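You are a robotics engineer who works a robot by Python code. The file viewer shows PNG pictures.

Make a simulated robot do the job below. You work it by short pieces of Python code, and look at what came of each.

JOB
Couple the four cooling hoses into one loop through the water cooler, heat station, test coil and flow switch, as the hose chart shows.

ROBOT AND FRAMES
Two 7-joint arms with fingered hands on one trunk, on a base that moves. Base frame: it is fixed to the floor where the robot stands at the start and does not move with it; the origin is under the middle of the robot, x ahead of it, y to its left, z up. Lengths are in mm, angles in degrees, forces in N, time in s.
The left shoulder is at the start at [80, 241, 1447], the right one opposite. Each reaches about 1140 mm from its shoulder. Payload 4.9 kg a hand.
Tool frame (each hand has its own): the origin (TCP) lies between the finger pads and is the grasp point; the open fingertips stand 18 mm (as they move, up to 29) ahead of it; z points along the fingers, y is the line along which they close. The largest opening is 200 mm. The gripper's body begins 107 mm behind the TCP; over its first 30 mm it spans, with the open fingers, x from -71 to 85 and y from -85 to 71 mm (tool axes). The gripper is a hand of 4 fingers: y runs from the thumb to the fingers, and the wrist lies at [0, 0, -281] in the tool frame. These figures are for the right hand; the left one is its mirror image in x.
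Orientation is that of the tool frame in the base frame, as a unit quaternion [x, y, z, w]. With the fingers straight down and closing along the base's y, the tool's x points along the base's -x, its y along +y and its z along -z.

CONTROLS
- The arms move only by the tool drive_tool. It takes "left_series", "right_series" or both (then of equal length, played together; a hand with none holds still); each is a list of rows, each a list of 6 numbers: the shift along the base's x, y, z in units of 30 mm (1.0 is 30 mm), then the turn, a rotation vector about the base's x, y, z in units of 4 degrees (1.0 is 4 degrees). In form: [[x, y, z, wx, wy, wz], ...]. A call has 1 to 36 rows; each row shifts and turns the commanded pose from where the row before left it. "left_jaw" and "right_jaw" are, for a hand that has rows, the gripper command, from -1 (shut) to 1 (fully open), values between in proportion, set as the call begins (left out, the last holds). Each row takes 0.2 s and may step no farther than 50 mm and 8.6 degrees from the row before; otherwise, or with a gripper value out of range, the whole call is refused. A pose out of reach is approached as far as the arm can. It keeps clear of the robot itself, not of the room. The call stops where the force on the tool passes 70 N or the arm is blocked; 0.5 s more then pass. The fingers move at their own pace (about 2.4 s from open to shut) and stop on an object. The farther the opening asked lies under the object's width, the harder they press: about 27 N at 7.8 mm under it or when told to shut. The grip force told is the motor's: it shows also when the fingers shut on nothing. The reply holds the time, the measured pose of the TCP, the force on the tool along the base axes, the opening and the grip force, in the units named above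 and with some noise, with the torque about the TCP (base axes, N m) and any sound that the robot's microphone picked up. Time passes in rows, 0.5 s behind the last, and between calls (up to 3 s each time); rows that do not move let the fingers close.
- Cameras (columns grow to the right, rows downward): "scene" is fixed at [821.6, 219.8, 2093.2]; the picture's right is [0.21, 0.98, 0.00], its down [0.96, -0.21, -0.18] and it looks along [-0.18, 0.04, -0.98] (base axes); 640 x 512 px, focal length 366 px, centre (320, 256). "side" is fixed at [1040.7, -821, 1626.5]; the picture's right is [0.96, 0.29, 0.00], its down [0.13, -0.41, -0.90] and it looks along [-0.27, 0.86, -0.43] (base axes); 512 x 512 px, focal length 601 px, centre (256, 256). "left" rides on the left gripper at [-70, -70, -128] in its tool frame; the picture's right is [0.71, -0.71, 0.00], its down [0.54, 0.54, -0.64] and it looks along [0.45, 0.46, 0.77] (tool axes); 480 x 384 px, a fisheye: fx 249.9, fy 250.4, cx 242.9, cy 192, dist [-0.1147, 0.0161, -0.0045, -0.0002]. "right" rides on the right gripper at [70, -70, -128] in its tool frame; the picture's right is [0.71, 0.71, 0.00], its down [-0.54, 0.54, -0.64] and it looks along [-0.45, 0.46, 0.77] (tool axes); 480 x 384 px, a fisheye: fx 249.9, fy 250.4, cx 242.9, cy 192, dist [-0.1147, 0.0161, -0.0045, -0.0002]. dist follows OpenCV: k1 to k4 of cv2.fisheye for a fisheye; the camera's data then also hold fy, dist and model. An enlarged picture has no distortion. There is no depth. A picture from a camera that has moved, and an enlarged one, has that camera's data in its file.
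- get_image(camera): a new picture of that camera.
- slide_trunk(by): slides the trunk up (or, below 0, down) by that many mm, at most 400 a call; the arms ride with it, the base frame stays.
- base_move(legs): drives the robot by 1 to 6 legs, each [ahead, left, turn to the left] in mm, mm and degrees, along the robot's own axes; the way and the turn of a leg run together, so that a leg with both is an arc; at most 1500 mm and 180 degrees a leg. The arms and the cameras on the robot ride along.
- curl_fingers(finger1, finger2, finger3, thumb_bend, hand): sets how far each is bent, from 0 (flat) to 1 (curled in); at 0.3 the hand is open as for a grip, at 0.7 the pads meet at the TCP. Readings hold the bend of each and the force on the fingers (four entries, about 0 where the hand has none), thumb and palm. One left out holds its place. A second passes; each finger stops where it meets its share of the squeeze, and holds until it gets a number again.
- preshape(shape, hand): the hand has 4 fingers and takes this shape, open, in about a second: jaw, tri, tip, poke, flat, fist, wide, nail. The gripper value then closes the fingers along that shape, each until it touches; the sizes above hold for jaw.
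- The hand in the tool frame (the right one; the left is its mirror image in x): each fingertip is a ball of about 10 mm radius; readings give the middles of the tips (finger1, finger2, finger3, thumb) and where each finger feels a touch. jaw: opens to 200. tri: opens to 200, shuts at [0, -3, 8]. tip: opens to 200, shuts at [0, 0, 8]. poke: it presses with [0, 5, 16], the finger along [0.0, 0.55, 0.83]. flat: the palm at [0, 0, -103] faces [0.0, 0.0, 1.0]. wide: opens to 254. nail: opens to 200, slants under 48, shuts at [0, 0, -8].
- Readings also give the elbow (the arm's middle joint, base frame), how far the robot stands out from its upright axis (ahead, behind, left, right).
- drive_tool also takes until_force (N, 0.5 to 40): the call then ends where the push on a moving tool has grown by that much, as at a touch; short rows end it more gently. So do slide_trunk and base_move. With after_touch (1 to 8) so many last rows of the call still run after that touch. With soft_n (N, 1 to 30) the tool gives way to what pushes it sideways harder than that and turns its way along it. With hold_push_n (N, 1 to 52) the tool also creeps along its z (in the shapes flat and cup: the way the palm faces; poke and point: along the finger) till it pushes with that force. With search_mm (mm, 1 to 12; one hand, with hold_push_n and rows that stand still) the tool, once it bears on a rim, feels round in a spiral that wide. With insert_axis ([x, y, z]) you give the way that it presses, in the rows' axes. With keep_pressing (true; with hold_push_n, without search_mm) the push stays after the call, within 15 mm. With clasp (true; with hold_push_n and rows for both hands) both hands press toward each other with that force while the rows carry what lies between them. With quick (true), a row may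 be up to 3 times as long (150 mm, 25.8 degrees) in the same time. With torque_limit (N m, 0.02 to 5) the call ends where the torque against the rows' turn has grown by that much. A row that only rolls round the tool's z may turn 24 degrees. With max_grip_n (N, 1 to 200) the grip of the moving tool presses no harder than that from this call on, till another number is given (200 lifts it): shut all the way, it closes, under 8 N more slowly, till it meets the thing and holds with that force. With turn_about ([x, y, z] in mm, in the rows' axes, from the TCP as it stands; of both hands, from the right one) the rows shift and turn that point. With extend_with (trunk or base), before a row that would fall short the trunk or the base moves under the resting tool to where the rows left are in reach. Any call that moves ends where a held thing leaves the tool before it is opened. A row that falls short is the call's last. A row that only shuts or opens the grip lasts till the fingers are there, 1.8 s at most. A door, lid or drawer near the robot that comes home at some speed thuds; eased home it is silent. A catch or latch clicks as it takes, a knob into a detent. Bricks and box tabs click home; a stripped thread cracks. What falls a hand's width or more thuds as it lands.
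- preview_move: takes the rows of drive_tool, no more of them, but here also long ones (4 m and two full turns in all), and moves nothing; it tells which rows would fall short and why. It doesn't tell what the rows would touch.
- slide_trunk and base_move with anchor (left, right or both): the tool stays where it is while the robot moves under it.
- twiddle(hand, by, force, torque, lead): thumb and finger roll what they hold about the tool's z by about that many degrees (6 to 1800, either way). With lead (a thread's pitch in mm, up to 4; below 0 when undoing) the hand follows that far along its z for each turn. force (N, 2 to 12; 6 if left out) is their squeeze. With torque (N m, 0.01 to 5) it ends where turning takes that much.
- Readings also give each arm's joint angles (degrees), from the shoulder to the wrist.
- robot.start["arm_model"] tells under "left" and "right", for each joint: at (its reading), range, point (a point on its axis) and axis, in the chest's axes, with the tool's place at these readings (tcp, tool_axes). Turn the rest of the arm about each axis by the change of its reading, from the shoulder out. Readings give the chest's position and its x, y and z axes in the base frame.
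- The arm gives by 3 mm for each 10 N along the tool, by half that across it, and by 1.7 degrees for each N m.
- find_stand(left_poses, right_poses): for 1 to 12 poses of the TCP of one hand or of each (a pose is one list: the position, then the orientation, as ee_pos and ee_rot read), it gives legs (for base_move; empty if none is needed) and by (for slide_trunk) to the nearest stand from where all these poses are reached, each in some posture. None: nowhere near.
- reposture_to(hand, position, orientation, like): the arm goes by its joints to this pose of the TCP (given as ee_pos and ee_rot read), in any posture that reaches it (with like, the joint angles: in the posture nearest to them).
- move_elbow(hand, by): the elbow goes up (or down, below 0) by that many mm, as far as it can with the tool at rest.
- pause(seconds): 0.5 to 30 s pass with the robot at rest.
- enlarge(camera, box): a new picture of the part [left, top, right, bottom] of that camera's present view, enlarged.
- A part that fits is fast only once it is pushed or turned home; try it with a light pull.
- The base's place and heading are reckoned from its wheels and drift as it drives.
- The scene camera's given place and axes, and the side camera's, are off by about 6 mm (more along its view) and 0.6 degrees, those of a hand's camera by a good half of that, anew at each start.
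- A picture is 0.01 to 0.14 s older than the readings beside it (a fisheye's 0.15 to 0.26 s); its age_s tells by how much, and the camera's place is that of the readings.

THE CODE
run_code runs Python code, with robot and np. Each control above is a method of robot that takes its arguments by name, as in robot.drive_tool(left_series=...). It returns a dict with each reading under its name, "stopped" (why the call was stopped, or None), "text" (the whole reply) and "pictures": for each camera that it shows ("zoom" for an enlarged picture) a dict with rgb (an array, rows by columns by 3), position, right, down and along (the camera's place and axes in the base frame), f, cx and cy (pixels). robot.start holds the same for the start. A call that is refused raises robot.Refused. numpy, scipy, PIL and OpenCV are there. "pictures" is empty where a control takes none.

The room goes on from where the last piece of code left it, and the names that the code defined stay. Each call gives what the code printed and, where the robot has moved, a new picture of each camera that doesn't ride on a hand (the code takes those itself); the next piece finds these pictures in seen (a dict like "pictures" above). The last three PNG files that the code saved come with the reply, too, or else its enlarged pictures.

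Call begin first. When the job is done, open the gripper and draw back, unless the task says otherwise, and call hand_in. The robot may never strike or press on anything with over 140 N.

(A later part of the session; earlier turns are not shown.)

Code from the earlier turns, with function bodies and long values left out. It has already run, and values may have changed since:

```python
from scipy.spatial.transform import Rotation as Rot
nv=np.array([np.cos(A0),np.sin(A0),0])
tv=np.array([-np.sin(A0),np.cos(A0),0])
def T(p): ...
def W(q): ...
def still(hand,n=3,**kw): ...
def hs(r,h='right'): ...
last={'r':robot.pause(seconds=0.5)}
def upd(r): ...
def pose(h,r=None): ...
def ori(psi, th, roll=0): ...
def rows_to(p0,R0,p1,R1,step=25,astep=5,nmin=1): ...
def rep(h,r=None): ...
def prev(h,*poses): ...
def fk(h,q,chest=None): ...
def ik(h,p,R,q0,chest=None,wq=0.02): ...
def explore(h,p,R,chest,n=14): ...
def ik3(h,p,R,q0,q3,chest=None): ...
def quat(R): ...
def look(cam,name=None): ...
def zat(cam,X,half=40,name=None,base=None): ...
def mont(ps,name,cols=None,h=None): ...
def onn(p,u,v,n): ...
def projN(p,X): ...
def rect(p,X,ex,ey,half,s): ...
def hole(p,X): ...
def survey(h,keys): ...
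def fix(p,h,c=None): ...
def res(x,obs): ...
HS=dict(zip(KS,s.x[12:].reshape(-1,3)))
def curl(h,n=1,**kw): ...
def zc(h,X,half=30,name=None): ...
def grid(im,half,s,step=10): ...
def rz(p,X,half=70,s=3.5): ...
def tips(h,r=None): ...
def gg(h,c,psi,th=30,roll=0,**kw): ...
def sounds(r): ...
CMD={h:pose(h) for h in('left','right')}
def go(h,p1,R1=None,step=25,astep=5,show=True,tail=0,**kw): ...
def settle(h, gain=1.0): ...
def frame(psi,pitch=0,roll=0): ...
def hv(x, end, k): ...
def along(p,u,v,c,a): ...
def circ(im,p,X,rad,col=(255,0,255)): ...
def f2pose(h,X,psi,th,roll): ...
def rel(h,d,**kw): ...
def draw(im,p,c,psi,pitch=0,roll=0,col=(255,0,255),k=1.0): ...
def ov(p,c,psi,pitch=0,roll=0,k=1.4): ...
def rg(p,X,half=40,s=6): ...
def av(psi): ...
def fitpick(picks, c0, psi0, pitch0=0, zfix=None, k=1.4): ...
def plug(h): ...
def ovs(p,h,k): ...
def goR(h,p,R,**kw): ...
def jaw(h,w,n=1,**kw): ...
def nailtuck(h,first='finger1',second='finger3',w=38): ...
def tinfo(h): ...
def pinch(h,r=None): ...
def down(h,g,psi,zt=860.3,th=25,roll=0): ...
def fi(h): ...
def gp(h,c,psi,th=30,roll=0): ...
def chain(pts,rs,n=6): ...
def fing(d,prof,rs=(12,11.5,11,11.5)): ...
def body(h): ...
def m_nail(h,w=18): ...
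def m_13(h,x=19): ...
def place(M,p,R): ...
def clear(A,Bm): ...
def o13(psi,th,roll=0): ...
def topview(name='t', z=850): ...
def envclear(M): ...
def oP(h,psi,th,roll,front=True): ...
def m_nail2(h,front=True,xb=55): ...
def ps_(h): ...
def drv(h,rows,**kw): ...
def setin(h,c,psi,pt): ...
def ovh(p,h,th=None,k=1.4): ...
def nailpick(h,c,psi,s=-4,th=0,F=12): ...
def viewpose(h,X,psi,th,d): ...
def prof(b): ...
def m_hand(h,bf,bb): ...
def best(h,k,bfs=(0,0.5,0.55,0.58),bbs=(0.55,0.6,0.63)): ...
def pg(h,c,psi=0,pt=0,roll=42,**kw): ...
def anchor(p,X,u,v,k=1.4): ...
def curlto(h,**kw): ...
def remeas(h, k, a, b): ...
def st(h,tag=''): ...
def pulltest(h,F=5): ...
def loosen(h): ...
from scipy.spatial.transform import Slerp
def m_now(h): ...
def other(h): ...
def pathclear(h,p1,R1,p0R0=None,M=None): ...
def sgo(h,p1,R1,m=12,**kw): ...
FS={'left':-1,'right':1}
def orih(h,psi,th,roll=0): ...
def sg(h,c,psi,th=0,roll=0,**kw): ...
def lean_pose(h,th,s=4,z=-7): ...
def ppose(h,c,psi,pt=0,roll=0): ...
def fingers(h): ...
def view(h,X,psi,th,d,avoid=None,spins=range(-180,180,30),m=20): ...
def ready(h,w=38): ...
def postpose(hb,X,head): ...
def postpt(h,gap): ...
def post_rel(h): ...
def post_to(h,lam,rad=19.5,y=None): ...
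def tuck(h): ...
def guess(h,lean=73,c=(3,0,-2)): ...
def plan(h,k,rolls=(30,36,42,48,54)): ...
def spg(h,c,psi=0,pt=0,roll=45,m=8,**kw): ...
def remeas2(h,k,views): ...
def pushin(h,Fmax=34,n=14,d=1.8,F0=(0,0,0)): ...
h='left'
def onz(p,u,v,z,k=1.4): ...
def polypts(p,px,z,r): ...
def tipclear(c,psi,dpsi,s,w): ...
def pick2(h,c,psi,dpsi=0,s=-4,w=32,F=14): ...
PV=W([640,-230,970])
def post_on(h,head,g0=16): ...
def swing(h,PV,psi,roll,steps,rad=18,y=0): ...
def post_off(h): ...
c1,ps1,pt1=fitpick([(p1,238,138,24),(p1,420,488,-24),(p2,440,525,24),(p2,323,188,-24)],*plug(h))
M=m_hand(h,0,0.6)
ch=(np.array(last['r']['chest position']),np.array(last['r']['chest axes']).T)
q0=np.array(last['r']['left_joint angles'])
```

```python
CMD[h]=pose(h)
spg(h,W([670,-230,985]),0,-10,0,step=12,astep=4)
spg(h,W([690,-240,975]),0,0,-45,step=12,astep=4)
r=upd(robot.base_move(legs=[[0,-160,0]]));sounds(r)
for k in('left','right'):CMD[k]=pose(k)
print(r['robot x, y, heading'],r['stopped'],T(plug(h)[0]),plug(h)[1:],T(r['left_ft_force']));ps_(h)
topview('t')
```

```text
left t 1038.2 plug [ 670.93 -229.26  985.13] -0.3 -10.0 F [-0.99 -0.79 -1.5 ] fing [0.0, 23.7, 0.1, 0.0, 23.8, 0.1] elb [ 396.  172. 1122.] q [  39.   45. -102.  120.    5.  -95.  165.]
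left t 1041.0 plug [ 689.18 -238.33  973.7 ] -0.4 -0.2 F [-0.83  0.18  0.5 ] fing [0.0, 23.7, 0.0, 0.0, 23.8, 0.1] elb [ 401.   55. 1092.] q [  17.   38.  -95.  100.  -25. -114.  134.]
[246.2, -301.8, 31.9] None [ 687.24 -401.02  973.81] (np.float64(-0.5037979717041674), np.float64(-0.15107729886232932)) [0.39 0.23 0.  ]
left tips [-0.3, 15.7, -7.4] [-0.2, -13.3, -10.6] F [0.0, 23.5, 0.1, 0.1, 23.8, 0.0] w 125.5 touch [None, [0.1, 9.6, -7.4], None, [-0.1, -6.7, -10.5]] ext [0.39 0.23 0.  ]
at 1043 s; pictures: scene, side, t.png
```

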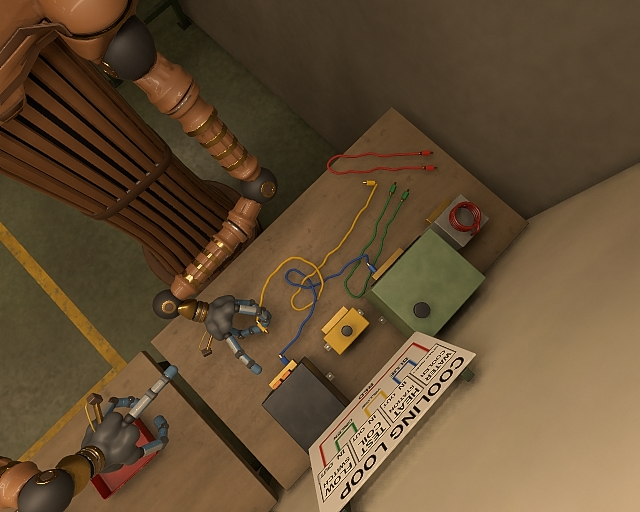

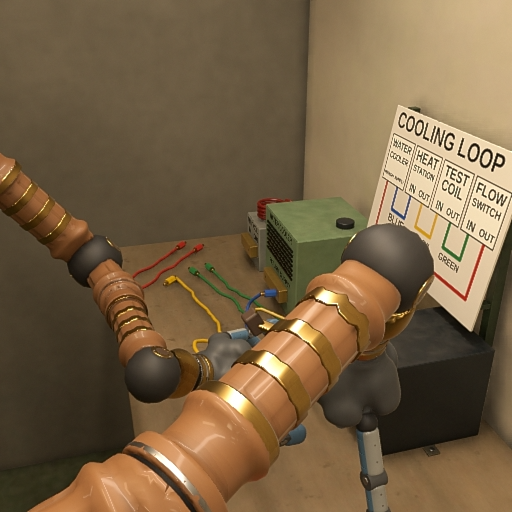

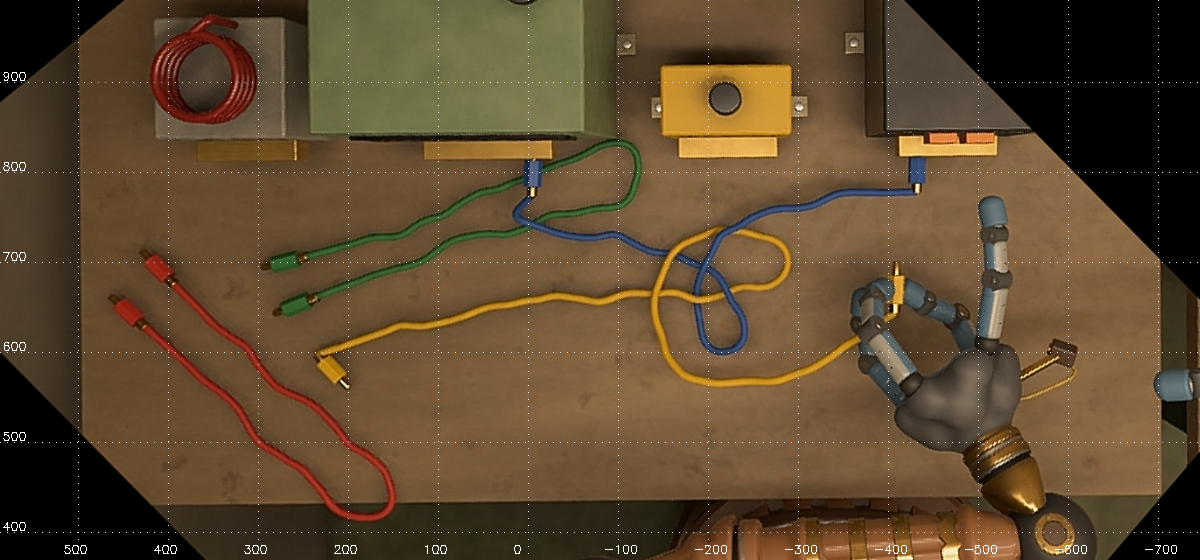

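```python
sg('right',W([660,-900,1200]),100,20)
prev(h,ppose(h,W([690,-480,1060]),0,0,-45),ppose(h,W([700,-600,1040]),0,0,-45))
spg(h,W([690,-480,1060]),0,0,-45,step=10)
pg(h,W([700,-590,1040]),0,0,-45,step=8,until_force=5)
topview('t')
```

```text
right t 1045.1 pinch [ 661.38 -900.12 1198.76] err [ 1.52  0.01 -0.98] 0.3 F [ 0.05  0.44 -0.3 ] elb [  270. -1043.  1368.] q [  74.   79.  -76.   91.   99. -102.    8.]
every row is in reach
left fingertips at the last pose, as now bent (base frame): [[1024.0, -134.0, 1114.0], [902.0, -108.0, 1048.0], [886.0, -101.0, 1010.0], [912.0, -127.0, 1028.0]]
left t 1048.0 plug [ 689.33 -480.94 1060.14] -0.4 0.1 F [ 0.09 -0.41 -0.5 ] fing [0.0, 23.7, 0.1, 0.0, 23.9, 0.0] elb [ 375. -205. 1077.] q [  -4.   33.  -67.   98.  -37. -115.  118.]
left t 1053.0 plug [ 698.84 -590.59 1039.04] 0.0 -0.1 F [ 0.03 -0.14 -0.6 ] fing [0.0, 23.7, 0.0, 0.1, 23.8, 0.0] elb [ 362. -311. 1102.] q [ -29.   36.  -45.   77.  -41. -110.  122.]
at 1053 s; pictures: scene, side, t.png
```

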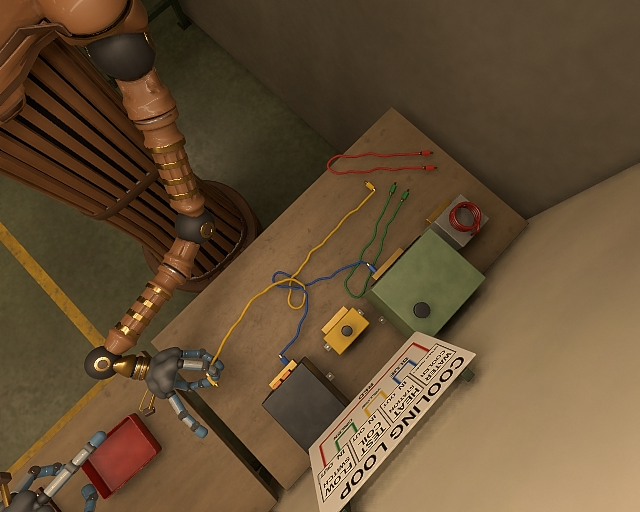

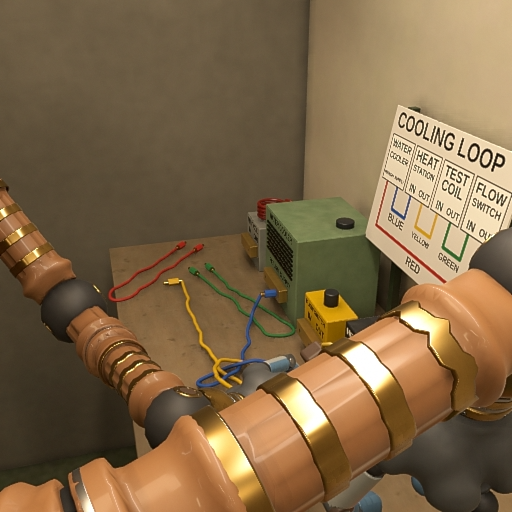

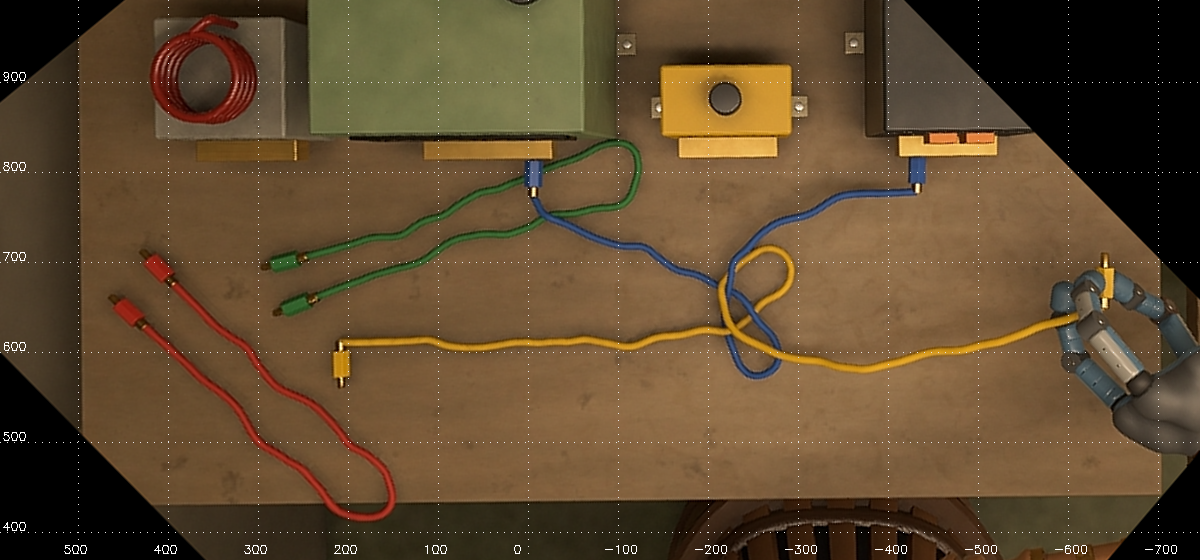

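```python
CUR='heatOUT';CMD[h]=pose(h)
spg(h,W([715,-500,960]),0,0,-45,step=12)
spg(h,HS[CUR]-65*nv+[0,0,6],0,0,-45,step=8,tail=2)
X=HS[CUR]-40*nv
view('right',X,80,10,400)
p1=zc('left',X,70);p2=zc('right',X,34)
mont([ovs(p1,h,CUR),ovs(p2,h,CUR)],'a')
```

```text
left t 1055.6 plug [ 715.79 -499.52  962.34] 0.1 -0.0 F [-0.33 -0.5  -0.5 ] fing [0.0, 23.6, 0.0, 0.0, 23.5, 0.0] elb [ 322. -242. 1056.] q [ -17.   26.  -48.   82.  -45. -101.  122.]
left t 1057.9 plug [ 758.71 -485.81  914.13] -0.1 0.3 F [ 0.44 -0.05 -0.5 ] fing [0.1, 23.6, 0.1, 0.0, 23.6, 0.0] elb [ 336. -243. 1058.] q [-17.  27. -47.  73. -44. -93. 127.]
view spin 150
right t 1061.6 pinch [ 785.98 -542.18 1173.25] err [-1.96  0.68 -0.15] 0.2 F [-0.28  0.3   1.2 ] elb [ 485. -879. 1387.] q [ 39.  82. -81.  92.  86. -90.  32.]
at 1062 s; pictures: scene, side, a.png
```

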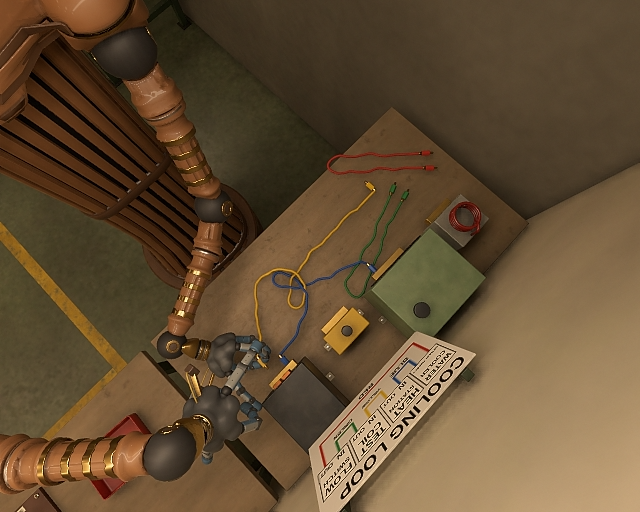

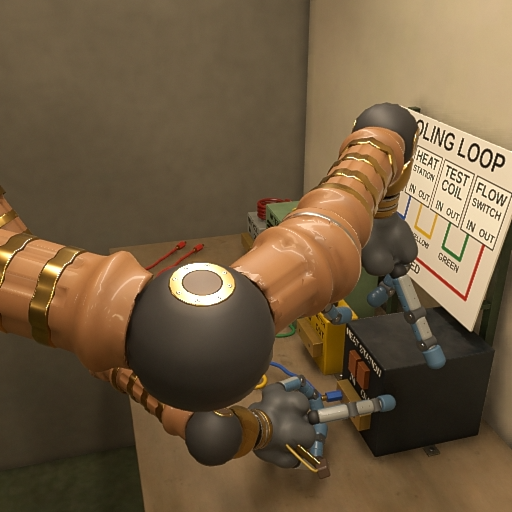

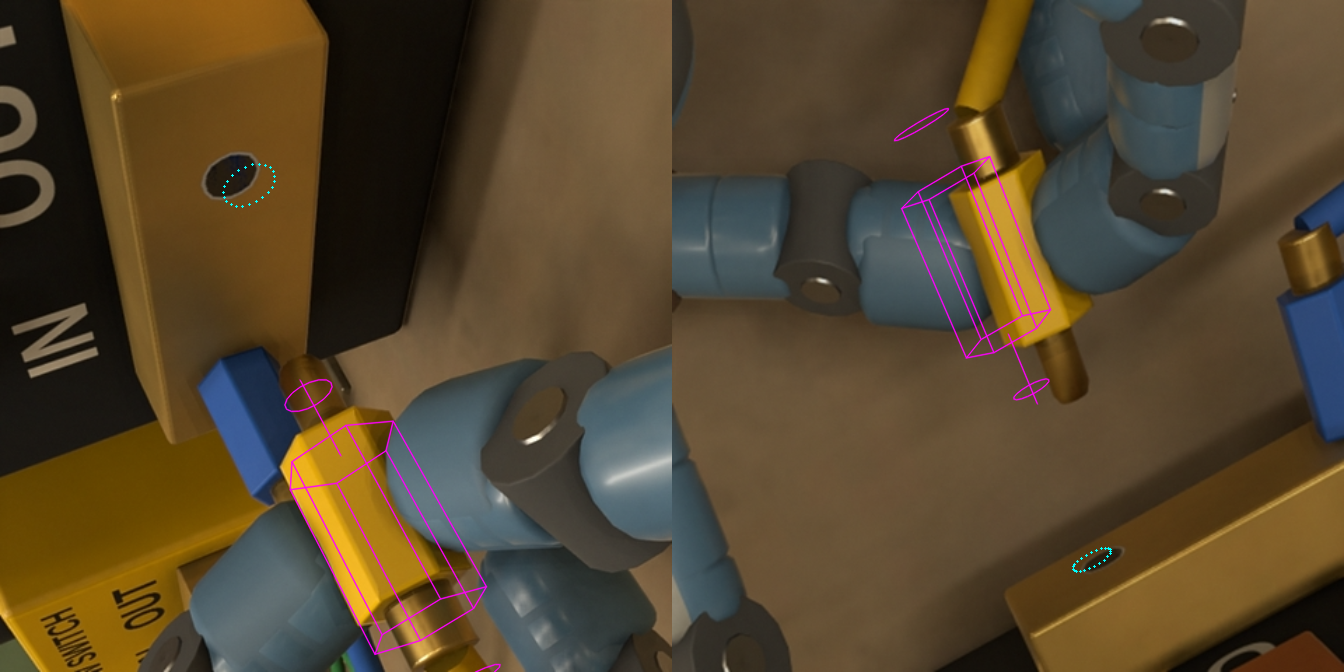

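```python
remeas2(h,CUR,[(p1,(231,175),(302,376),(445,654)),(p2,(430,559),(396,388),(303,115))])
plan(h,CUR,(-39,-42,-45,-48,-51))
```

```text
camera shift [-2.09  1.01 -2.16]
  camera shift [-0.85 -2.08 -0.48]
fit [ 762.61 -478.64  910.46] [-3.84  0.64] res 1.0
  old [ 758.82 -485.04  914.25] (np.float64(-0.18480363617610035), np.float64(0.30170047710971964)) tip off hole [-31.46   6.05   3.77]
in hand [-2.92 -0.41 -3.02] [-0.68 -0.05  0.74] lean 47.4
-39 [('heat', 1.1), ('b1', 6.5), ('table', 17.7)] [-19.  33. -43.  64. -37. -89. 134.] 0.0 elbow [ 372. -268. 1090.]
-42 [('heat', 5.5), ('b1', 6.5), ('table', 18.9)] [-20.  34. -44.  61. -38. -90. 133.] 0.0 elbow [ 375. -275. 1094.]
-45 [('b1', 6.5), ('heat', 9.7), ('table', 19.3)] [-21.  35. -44.  59. -39. -91. 133.] 0.0 elbow [ 377. -282. 1099.]
-48 [('b1', 6.5), ('heat', 13.6), ('table', 15.7)] [-22.  36. -45.  56. -39. -92. 132.] 0.0 elbow [ 380. -289. 1103.]
-51 [('b1', 6.5), ('table', 12.2), ('heat', 17.4)] [-24.  37. -45.  54. -40. -93. 132.] 0.0 elbow [ 382. -297. 1108.]
at 1062 s; pictures: none, as the robot has not moved
```

```python
pg(h,HS[CUR]-50*nv,roll=-47,step=8,astep=3);pg(h,HS[CUR]-35*nv,roll=-47,step=4,tail=1);settle(h,0.7)
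X=HS[CUR]-24*nv
p1=zc('left',X,60);p2=zc('right',X,26)
mont([ovs(p1,h,CUR),ovs(p2,h,CUR)],'a');st(h)
```

```text
left t 1062.4 plug [ 773.21 -485.02  909.23] -0.0 0.2 F [0.07 1.03 0.5 ] fing [0.1, 23.6, 0.0, 0.0, 23.5, 0.0] elb [ 358. -270. 1081.] q [-21.  32. -46.  65. -42. -96. 131.]
left t 1063.7 plug [ 789.4  -484.68  907.64] -0.1 0.2 F [-0.03 -0.22  0.1 ] fing [0.1, 23.5, 0.0, 0.0, 23.6, 0.0] elb [ 363. -272. 1088.] q [-21.  33. -46.  62. -41. -94. 131.]
settle [2.47 1.98 0.45] -> [-1.85 -0.46  1.25] 0.27
 depth -8.8 lat [-0.45  1.26] F [-0.48 -1.48 -0.3 ] fing [0.0, 23.6, 0.0, 0.0, 23.5, 0.0] [-0.3, 15.7, -7.4] [-0.2, -13.3, -10.6]
at 1065 s; pictures: scene, side, a.png
```

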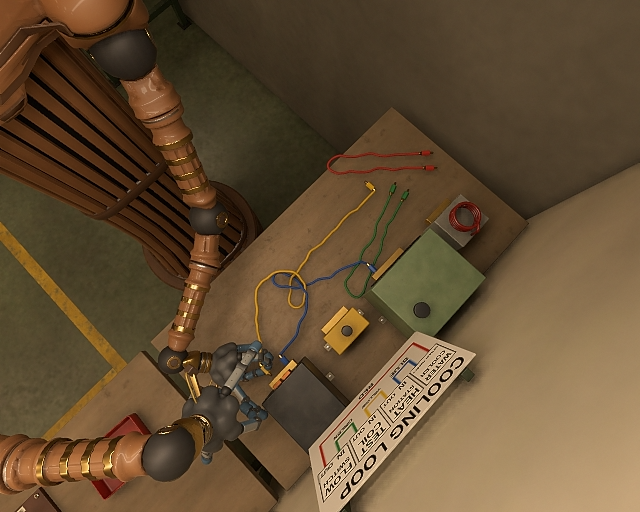

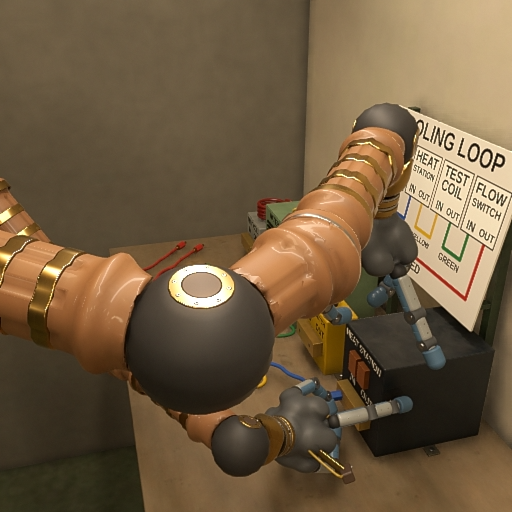

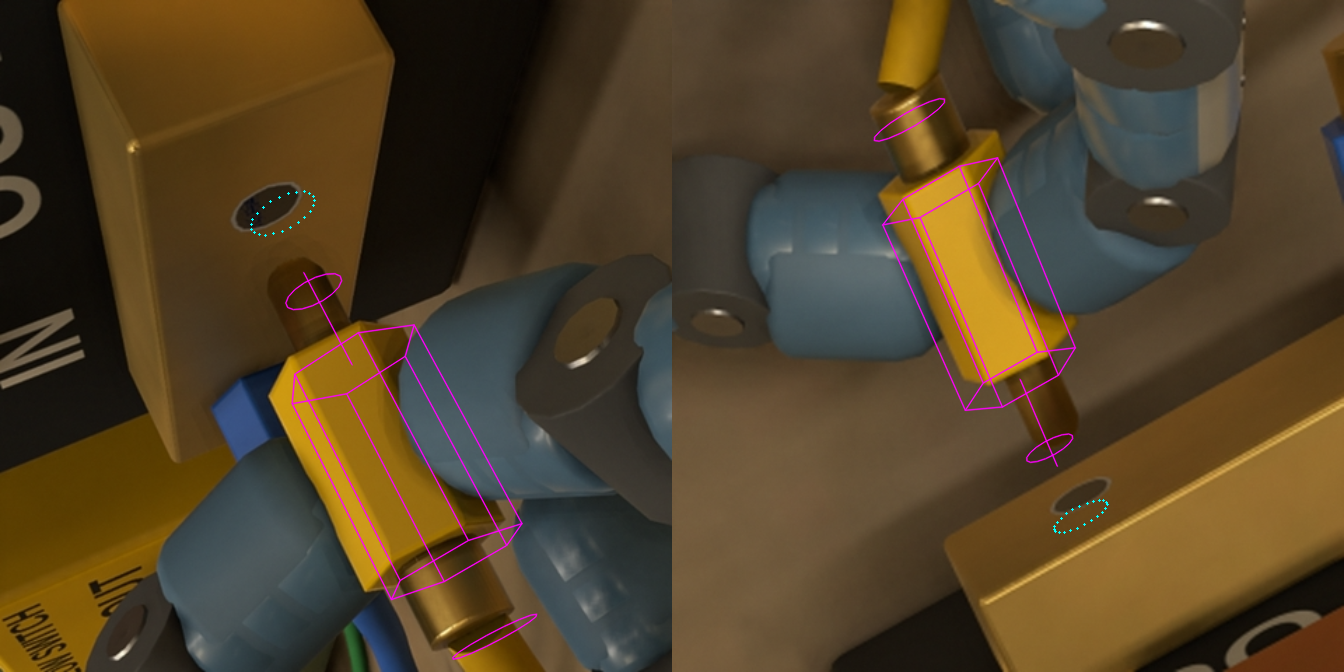

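```python
rel(h,[3,0.3,-0.8],step=1.5,tail=1,show=False);st(h)
r=rel(h,[18,0,0],step=1,until_force=6,show=False);upd(robot.pause(seconds=0.5));st(h)
p1=zc('left',X,60)
if T(plug(h)[0])[0]+28-822>3: r=pushin(h,Fmax=32,n=16)
p2=zc('right',X,26);p3=zc('left',X,60);mont([p1,p3,p2],'a')
```

```text
depth -5.4 lat [ 1.95 -0.84] F [ 0.44  0.67 -0.3 ] fing [0.1, 23.6, 0.0, 0.1, 23.5, 0.0] [-0.3, 15.7, -7.4] [-0.2, -13.3, -10.6]
  >> ["stopped in row 18 (left hand): the force on the tool changed by as much as was asked; the commanded pose now lies on the row's line, as far along as the tool got"]
 depth 8.6 lat [-0.35 -0.64] F [2.68 1.56 0.84] fing [0.0, 23.3, 0.1, 0.0, 22.2, 0.0] [-0.3, 15.7, -7.4] [-0.2, -13.3, -10.6]
0 depth 9.4 lat [-0.48 -0.04] F [-1.83 -0.42 -1.49] fing [0.0, 23.4, 0.0, 0.0, 24.4, 0.0] [-0.3, 15.7, -7.4] [-0.2, -13.3, -10.6]
1 depth 9.9 lat [-1.17  0.16] F [-5.44  0.11 -0.62] fing [0.1, 24.7, 0.0, 0.0, 24.8, 0.0] [1.0, 16.2, -7.4] [-0.2, -13.3, -10.6]
2 depth 11.0 lat [-1.15 -0.64] F [-8.5   0.55  0.32] fing [0.1, 26.1, 0.0, 0.0, 25.2, 0.0] [1.0, 16.2, -7.4] [-0.2, -13.3, -10.6]
3 depth 11.0 lat [-0.93  0.36] F [-10.4    0.3   -0.66] fing [0.0, 26.0, 0.0, 0.1, 25.5, 0.0] [1.9, 15.6, -7.4] [0.2, -12.5, -10.5]
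4 depth 13.4 lat [-1.89  0.84] F [-13.18   0.96  -1.68] fing [0.1, 27.1, 0.0, 0.0, 25.6, 0.0] [1.9, 15.6, -7.4] [-0.1, -12.1, -10.6]
5 depth 14.1 lat [-1.65 -0.35] F [-14.71   0.42  -1.25] fing [0.1, 27.9, 0.0, 0.0, 27.3, 0.0] [3.8, 17.0, -7.0] [-0.1, -12.1, -10.6]
6 depth 15.5 lat [-1.72 -1.55] F [-16.78   0.9   -1.7 ] fing [0.0, 28.1, 0.0, 0.0, 27.8, 0.0] [4.6, 16.6, -6.8] [-0.1, -12.1, -10.6]
7 depth 18.0 lat [-2.4  -0.94] F [-14.63  -0.19  -0.33] fing [0.1, 28.9, 0.0, 0.1, 28.3, 0.1] [4.6, 16.6, -6.8] [0.2, -12.3, -11.4]
  >> ['heard: snap']
8 depth 18.1 lat [-0.57 -0.94] F [-12.82  -0.87  -1.67] fing [0.0, 27.5, 0.0, 0.0, 28.3, 0.1] [4.3, 16.3, -7.5] [0.2, -12.3, -11.4]
at 1079 s; pictures: scene, side, a.png
```

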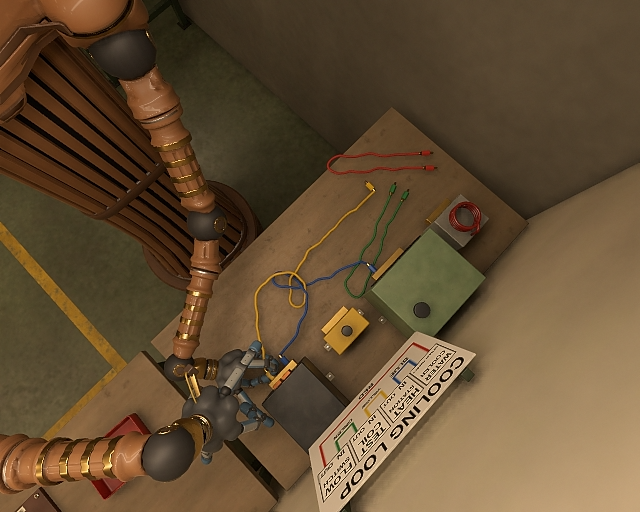

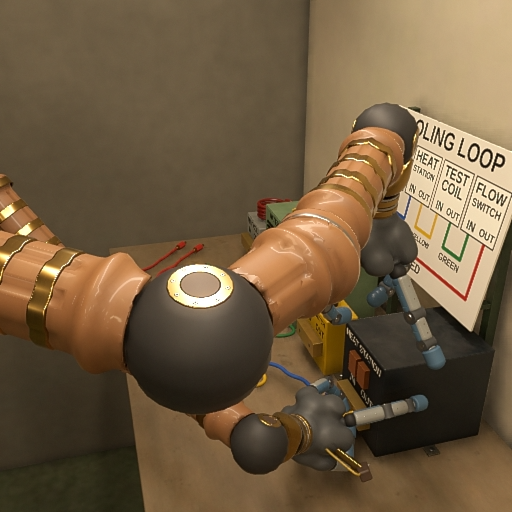

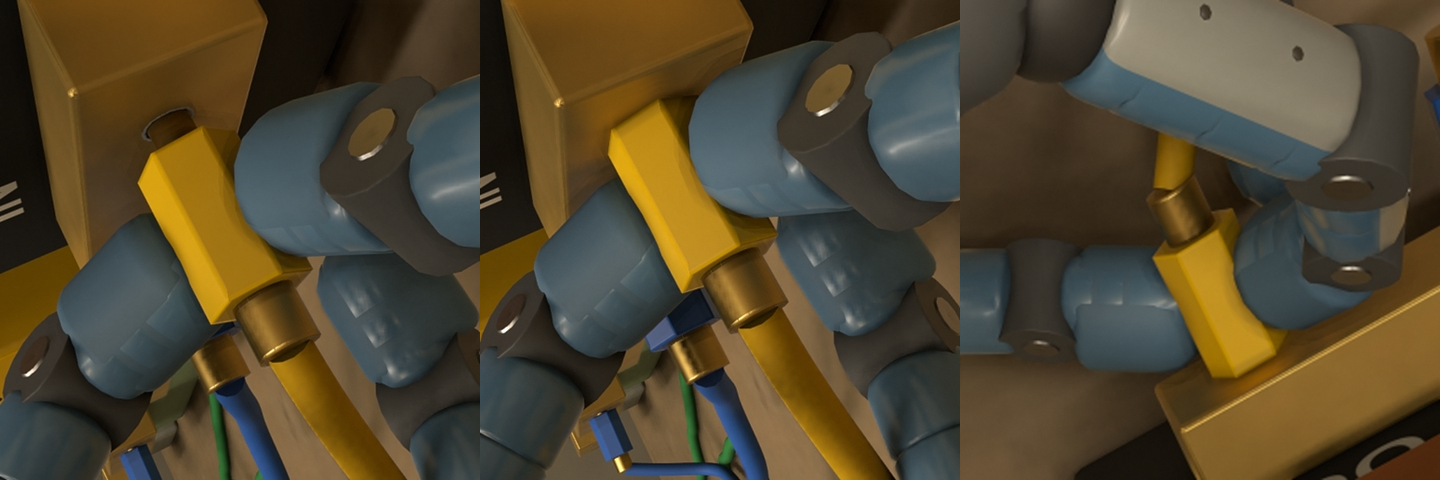

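```python
def release(h):
    F=T(last['r'].get(h+'_mean force',last['r'][h+'_ft_force']))[0]
    rel(h,[max(0,F-2)*0.5,0,0],step=1.5,tail=1,show=False)
    curl(h,1,finger2=0.6,thumb_bend=0.56);st(h,'open')
pulltest(h,7);p3=zc(h,X,60)
release(h)
rel(h,[-25,0,5],step=5,until_force=8)
rel(h,[-30,0,12],step=6,until_force=8)
mont([p3,zc('right',X,40),zc('left',X,80)],'a')
```

```text
pull depth 15.2 lat [ 0.48 -0.94] F [ 7.22 -0.53  0.93] fing [0.0, 22.4, 0.1, 0.0, 21.9, 0.0] [1.2, 16.2, -6.7] [-0.1, -13.1, -9.6]
open depth 14.0 lat [-0.65  0.16] F [ 0.77 -0.44  0.43] fing [0.1, 2.1, 0.0, 0.0, 0.0, 0.0] [0.8, 29.2, 3.3] [0.3, -44.0, 8.4]
left t 1086.3 pinch [ 790.13 -482.16  900.57] err [-0.66 -0.26 -0.11] 0.3 F [-0.31  0.08  0.5 ] elb [ 361. -274. 1085.] q [-21.  33. -45.  64. -42. -95. 130.]
left t 1088.7 pinch [ 759.7  -484.58  914.37] err [-1.09 -2.67  1.69] 0.3 F [-0.14  0.33  0.1 ] elb [ 343. -263. 1072.] q [-21.  30. -45.  70. -44. -98. 128.]
at 1089 s; pictures: scene, side, a.png
```

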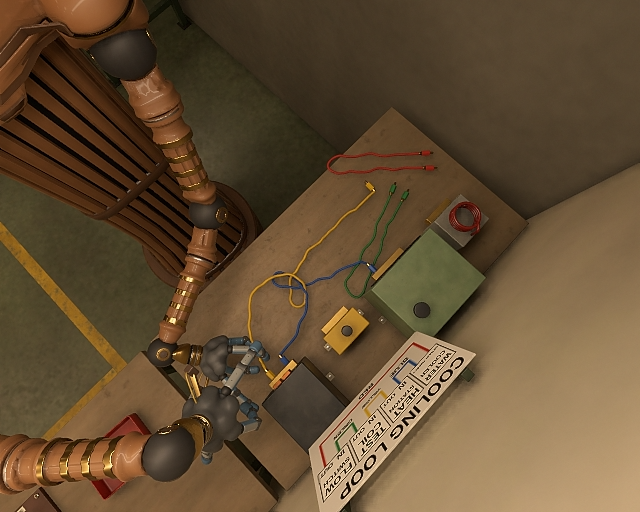

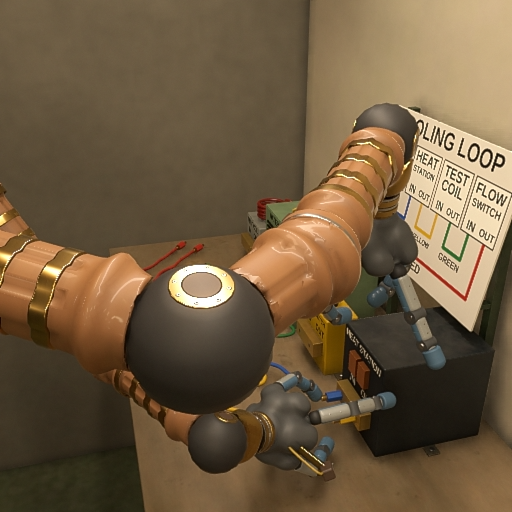

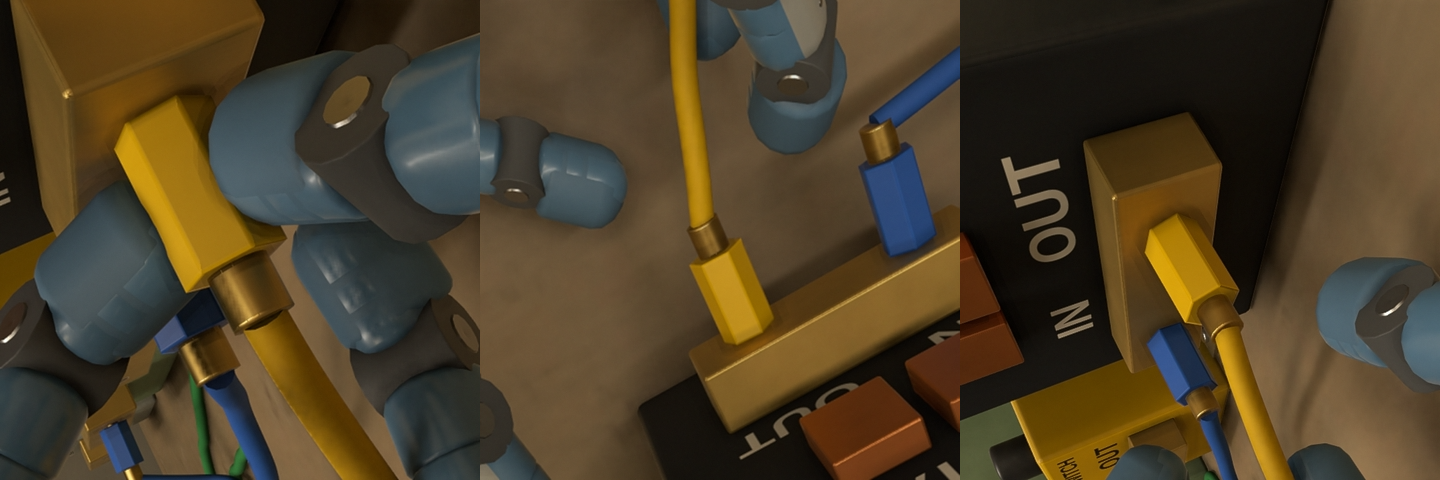

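```python
sg('right',W([680,-850,1220]),100,10)
rel(h,[-25,-75,10],step=8,until_force=8)
p3=look('left');topview('t');mont([p3],'a')
```

```text
right t 1091.9 pinch [ 679.78 -848.46 1215.75] err [-0.07  1.71 -4.02] 0.3 F [ 0.44  0.67 -1.  ] elb [  304. -1033.  1398.] q [  70.   82.  -78.   98.   94. -100.   18.]
left t 1095.4 pinch [ 733.08 -556.82  923.59] err [-2.73  0.08  0.89] 0.2 F [-0.55 -0.12 -0.4 ] elb [ 353. -321. 1103.] q [ -32.   36.  -43.   61.  -40. -102.  133.]
at 1095 s; pictures: scene, side, t.png, a.png
```

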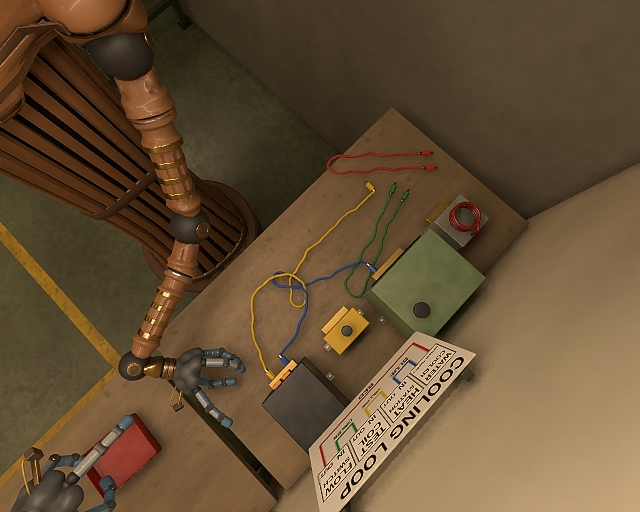

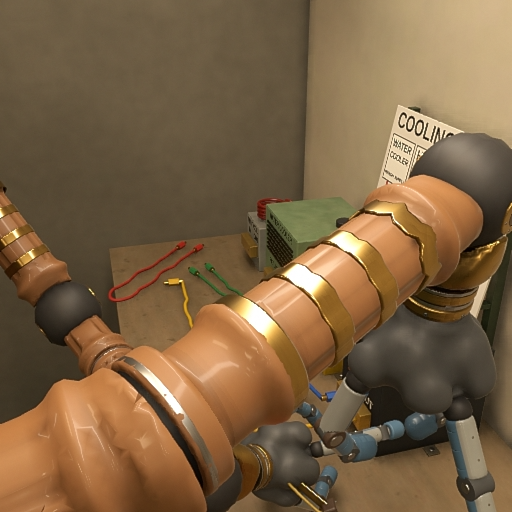

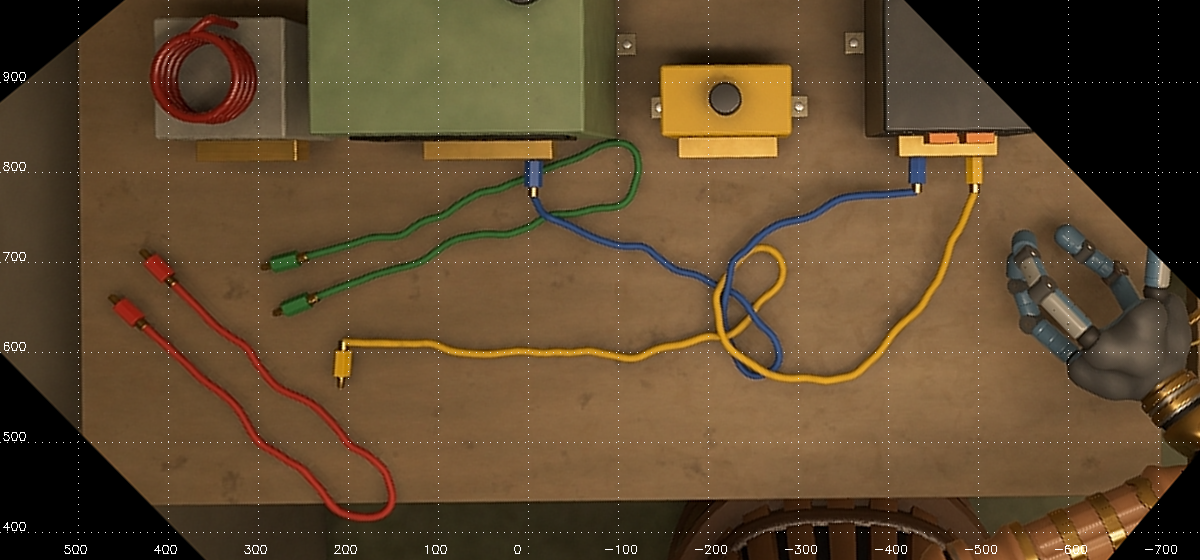

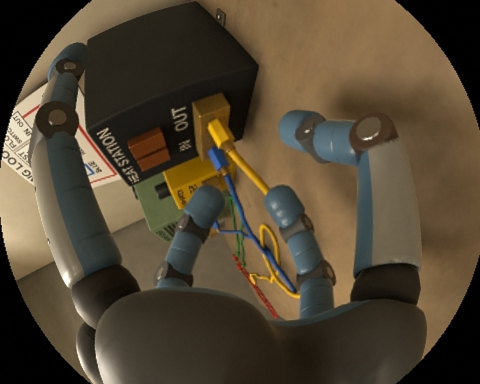

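```python
rel(h,[-40,20,130],step=15)
sg(h,W([650,-380,1080]),-30,10,10)
sg(h,W([640,-250,1080]),-80,0,0)
FS[h]=1;ready(h)
sg(h,W([640,-50,1080]),100)
sg('right',W([640,-640,1150]),100,0)
r=upd(robot.base_move(legs=[[0,130,0]]));sounds(r)
for k in('left','right'):CMD[k]=pose(k)
print(r['robot x, y, heading'],T(np.r_[r['robot x, y, heading'][:2],0]),r['stopped'])
c=W([705,266,857]);psi=100
sg(h,c+[0,0,150],psi);print(pathclear(h,*gp(h,c+[0,0,50],psi,0)))
sg(h,c+[0,0,50],psi)
p1=zc('left',c,50);mont([ov(p1,c,psi)],'a')
```

```text
left t 1097.9 pinch [ 695.94 -535.94 1053.27] err [0.15 0.97 0.59] 0.3 F [0.5  0.03 0.3 ] elb [ 326. -305. 1083.] q [ -33.   31.  -33.   85.  -52. -111.  113.]
left t 1100.5 pinch [ 649.84 -382.37 1066.73] err [-1.24  0.5   3.06] 0.5 F [0.59 1.28 0.2 ] elb [ 241. -419. 1111.] q [ -73.   38.   58.  116.  -44. -116.   49.]
left t 1103.2 pinch [ 634.86 -249.57 1066.27] err [-0.41  0.86  2.2 ] 0.3 F [-0.05 -0.08  0.2 ] elb [ 321. -469. 1205.] q [ -64.   56.   77.  116.  -62. -114.  -31.]
left t 1112.3 pinch [ 640.4   -48.83 1080.2 ] err [0.37 1.27 0.1 ] 0.3 F [ 0.16  0.25 -0.1 ] elb [ 456. -419. 1312.] q [-44.  73.  90. 116. -74. -97. -60.]
right t 1114.6 pinch [ 638.62 -639.06 1149.1 ] err [-1.2   1.12 -0.7 ] 0.6 F [ 0.34 -0.58  0.6 ] elb [ 395. -974. 1377.] q [ 56.  81. -87. 118.  83. -97.  51.]
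[174.2, -189.5, 32.0] [  42.89 -253.8     0.  ] None
left t 1118.8 pinch [ 707.15  262.68 1007.8 ] err [ 2.1  -3.22  0.7 ] 0.2 F [-0.19 -0.11  0.  ] elb [ 532. -116. 1289.] q [-19.  70.  90.  92. -69. -91. -62.]
(('b4', 38.0), np.float64(506.7))
left t 1120.2 pinch [706.29 262.65 905.8 ] err [ 1.24 -3.26 -1.3 ] 0.1 F [0.19 0.11 0.  ] elb [ 516. -103. 1245.] q [-18.  64.  94.  85. -64. -84. -59.]
at 1120 s; pictures: scene, side, a.png
```

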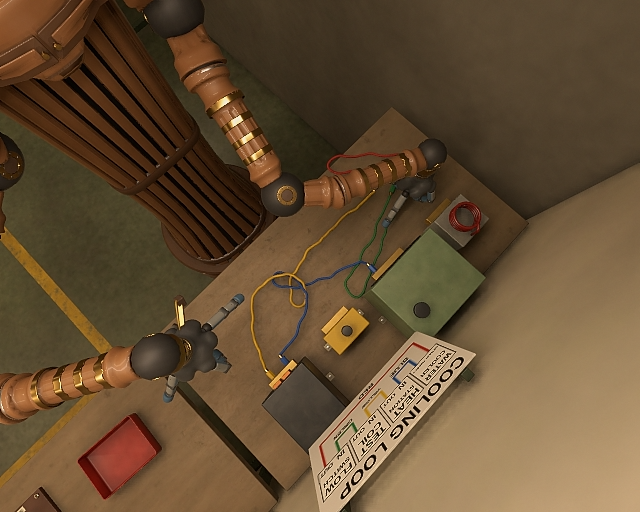

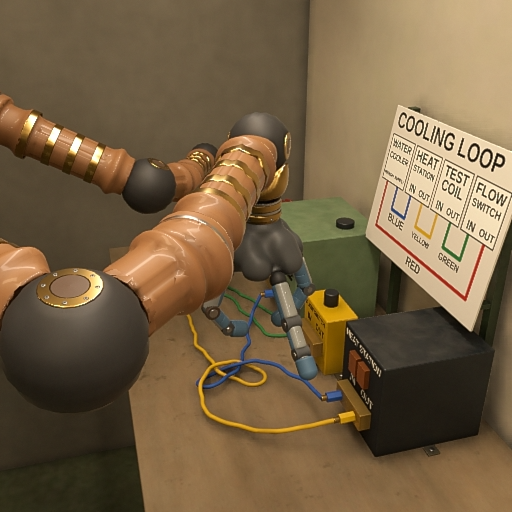

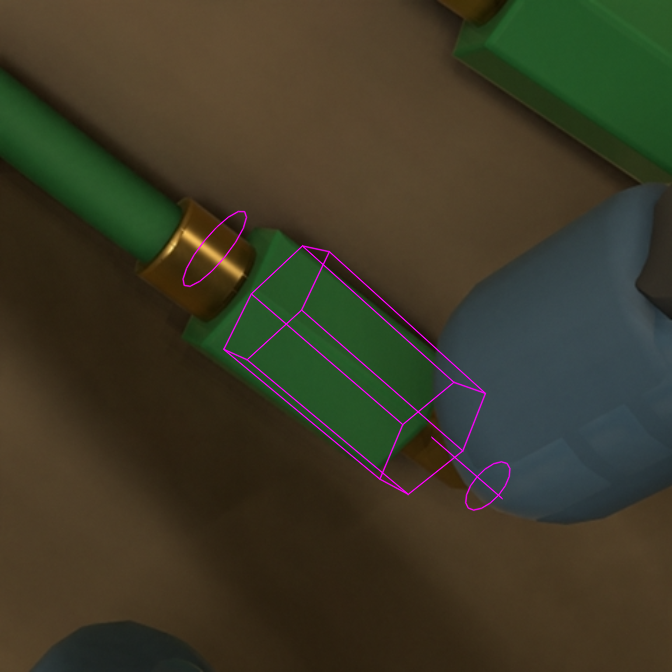

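```python
c,psi,_=fitpick([(p1,163,233,-24),(p1,405,418,14)],c,psi,zfix=857)
sg(h,c+[0,0,150],psi);sg(h,W([580,20,1150]),100);sg('right',W([600,-700,1150]),100,0)
p,R=CMD[h];q,e=ik(h,p,R,np.array([60,65,-90,115,70,-100,60.]));print(q.round(),e,T(fk(h,q)[2][3]))
# would a pure elbow swing do it? follow the self-motion between the two postures
q0=np.array(last['r']['left_joint angles']);print(q0)
r=upd(robot.move_elbow(hand='left',by=300));print(r['left_joint angles'],T(r['left_elbow']));sounds(r)
```

```text
fit [707.09 261.19 857.03] [103.81   0.39] res 0.34
left t 1121.7 pinch [ 709.64  258.6  1006.5 ] err [ 2.47 -2.51 -0.63] 0.3 F [-0.53  0.47 -0.3 ] elb [ 537. -119. 1293.] q [-19.  70.  90.  91. -70. -90. -58.]
left t 1125.3 pinch [ 577.83   14.12 1151.7 ] err [-2.24 -5.77  1.6 ] 0.1 F [-0.25  0.16  0.6 ] elb [ 405. -358. 1367.] q [-56.  79.  87. 129. -83. -99. -61.]
right t 1128.0 pinch [ 598.3  -699.05 1152.4 ] err [-1.59  1.13  2.6 ] 0.1 F [-0.52 -0.62 -0.6 ] elb [ 247. -920. 1382.] q [ 77.  82. -87. 118.  84. -97.  29.]
[  65.   71.  -82.  127.   79. -108.   70.] 0.002019368556272413 [ 348.57  343.74 1305.68]
[-55.3  79.7  87.2 128.6 -83.4 -98.5 -61.5]
[-49.8, 116.7, 110.1, 128.6, -100.5, -58.6, -60.2] [ 413.   -300.99 1632.5 ]
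  >> ['left hand out of reach, approached as far as the arm can: row 1']
at 1130 s; pictures: scene, side
```

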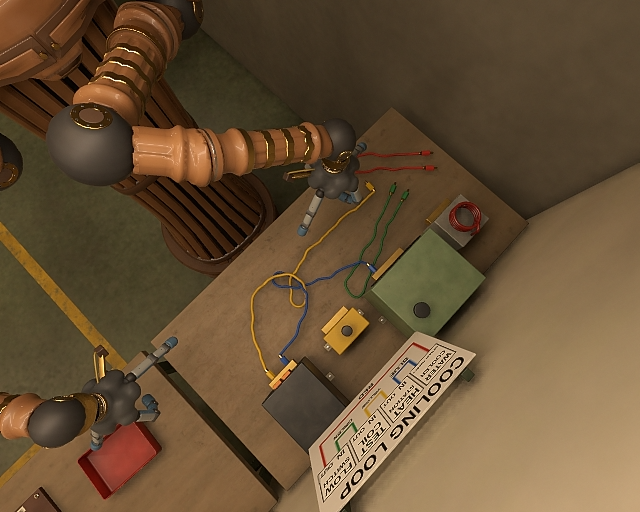

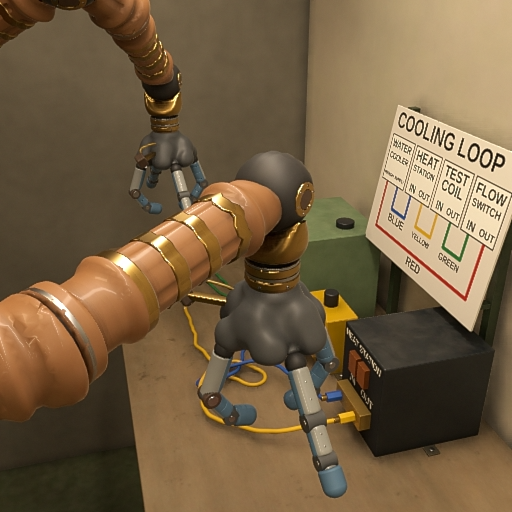

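```python
upd(robot.move_elbow(hand='left',by=-250));CMD[h]=pose(h)
sg(h,W([560,20,1230]),100)
p,R=CMD[h];q,e=ik(h,p,R,np.array([65,71,-82,127,79,-108,70.]));print(q.round(),e,T(fk(h,q)[2][3]))
try:
    r=upd(robot.reposture_to(hand='left',position=list(map(float,p)),orientation=list(map(float,Rot.from_matrix(R).as_quat())),like=list(map(float,q))));sounds(r);CMD[h]=pose(h)
    print(r['left_joint angles'],T(r['left_elbow']),r['stopped'],r['t'])
except robot.Refused as ex: print('refused',ex)
```

```text
left t 1134.2 pinch [ 560.85   23.6  1230.5 ] err [0.78 3.7  0.4 ] 0.1 F [-0.41 -0.09  0.1 ] elb [ 414. -360. 1446.] q [-55.  90.  81. 131. -96. -97. -65.]
[  64.   76.  -73.  130.   90. -111.   75.] 0.0016051124696086557 [ 361.58  351.68 1352.05]
refused it found no way there; nothing moved
at 1134 s; pictures: scene, side
```

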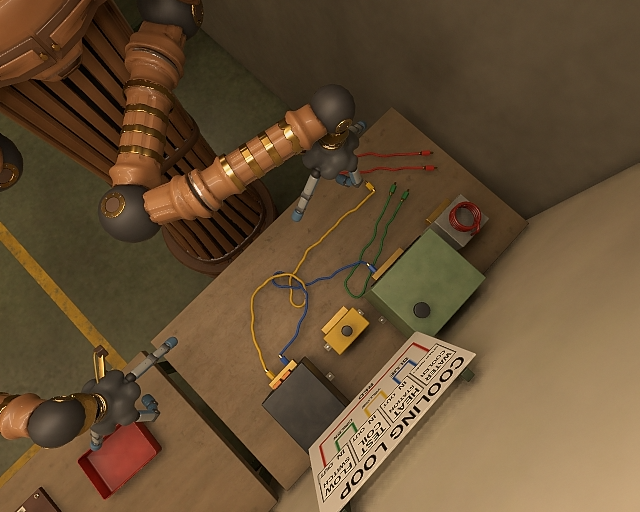

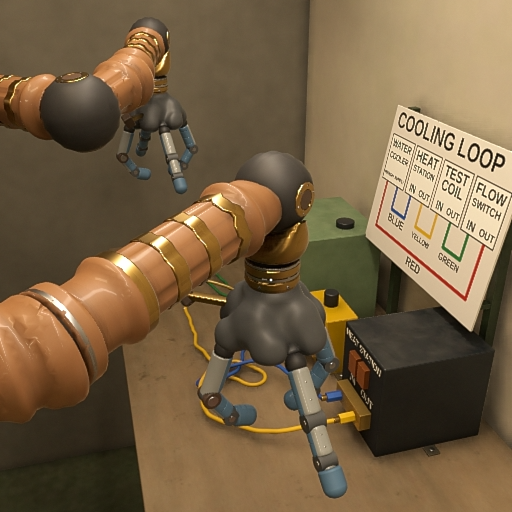

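```python
R0=CMD[h][1];Rf=Rot.from_rotvec(-tv*np.radians(65)).as_matrix()@R0
sgo(h,W([680,20,1200]),Rf)
r=upd(robot.move_elbow(hand='left',by=-350));sounds(r);print(r['left_joint angles'],T(r['left_elbow']));CMD[h]=pose(h)
```

```text
>> ['left hand out of reach, approached as far as the arm can: row 10 (row 10: joint 4 at its end (1 is at the shoulder); short by 5.0 mm and 4.0 degrees)']
left t 1136.5 pinch [ 636.33   20.91 1210.2 ] err [-38.44   0.85   3.8 ] 22.3 F [-0.22  0.03 -0.3 ] elb [ 377. -382. 1408.] q [-60.  86.  95. 147. -41. -88. -76.]
Traceback (most recent call last):
  File "code133", line 2, in <module>
    sgo(h,W([680,20,1200]),Rf)
    ~~~^^^^^^^^^^^^^^^^^^^^^^^
  File "code79", line 20, in sgo
    if r['stopped'] or 'out of reach' in r['text']: raise RuntimeError('move ended early')
                                                    ^^^^^^^^^^^^^^^^^^^^^^^^^^^^^^^^^^^^^^
RuntimeError: move ended early
at 1137 s; pictures: scene, side
```

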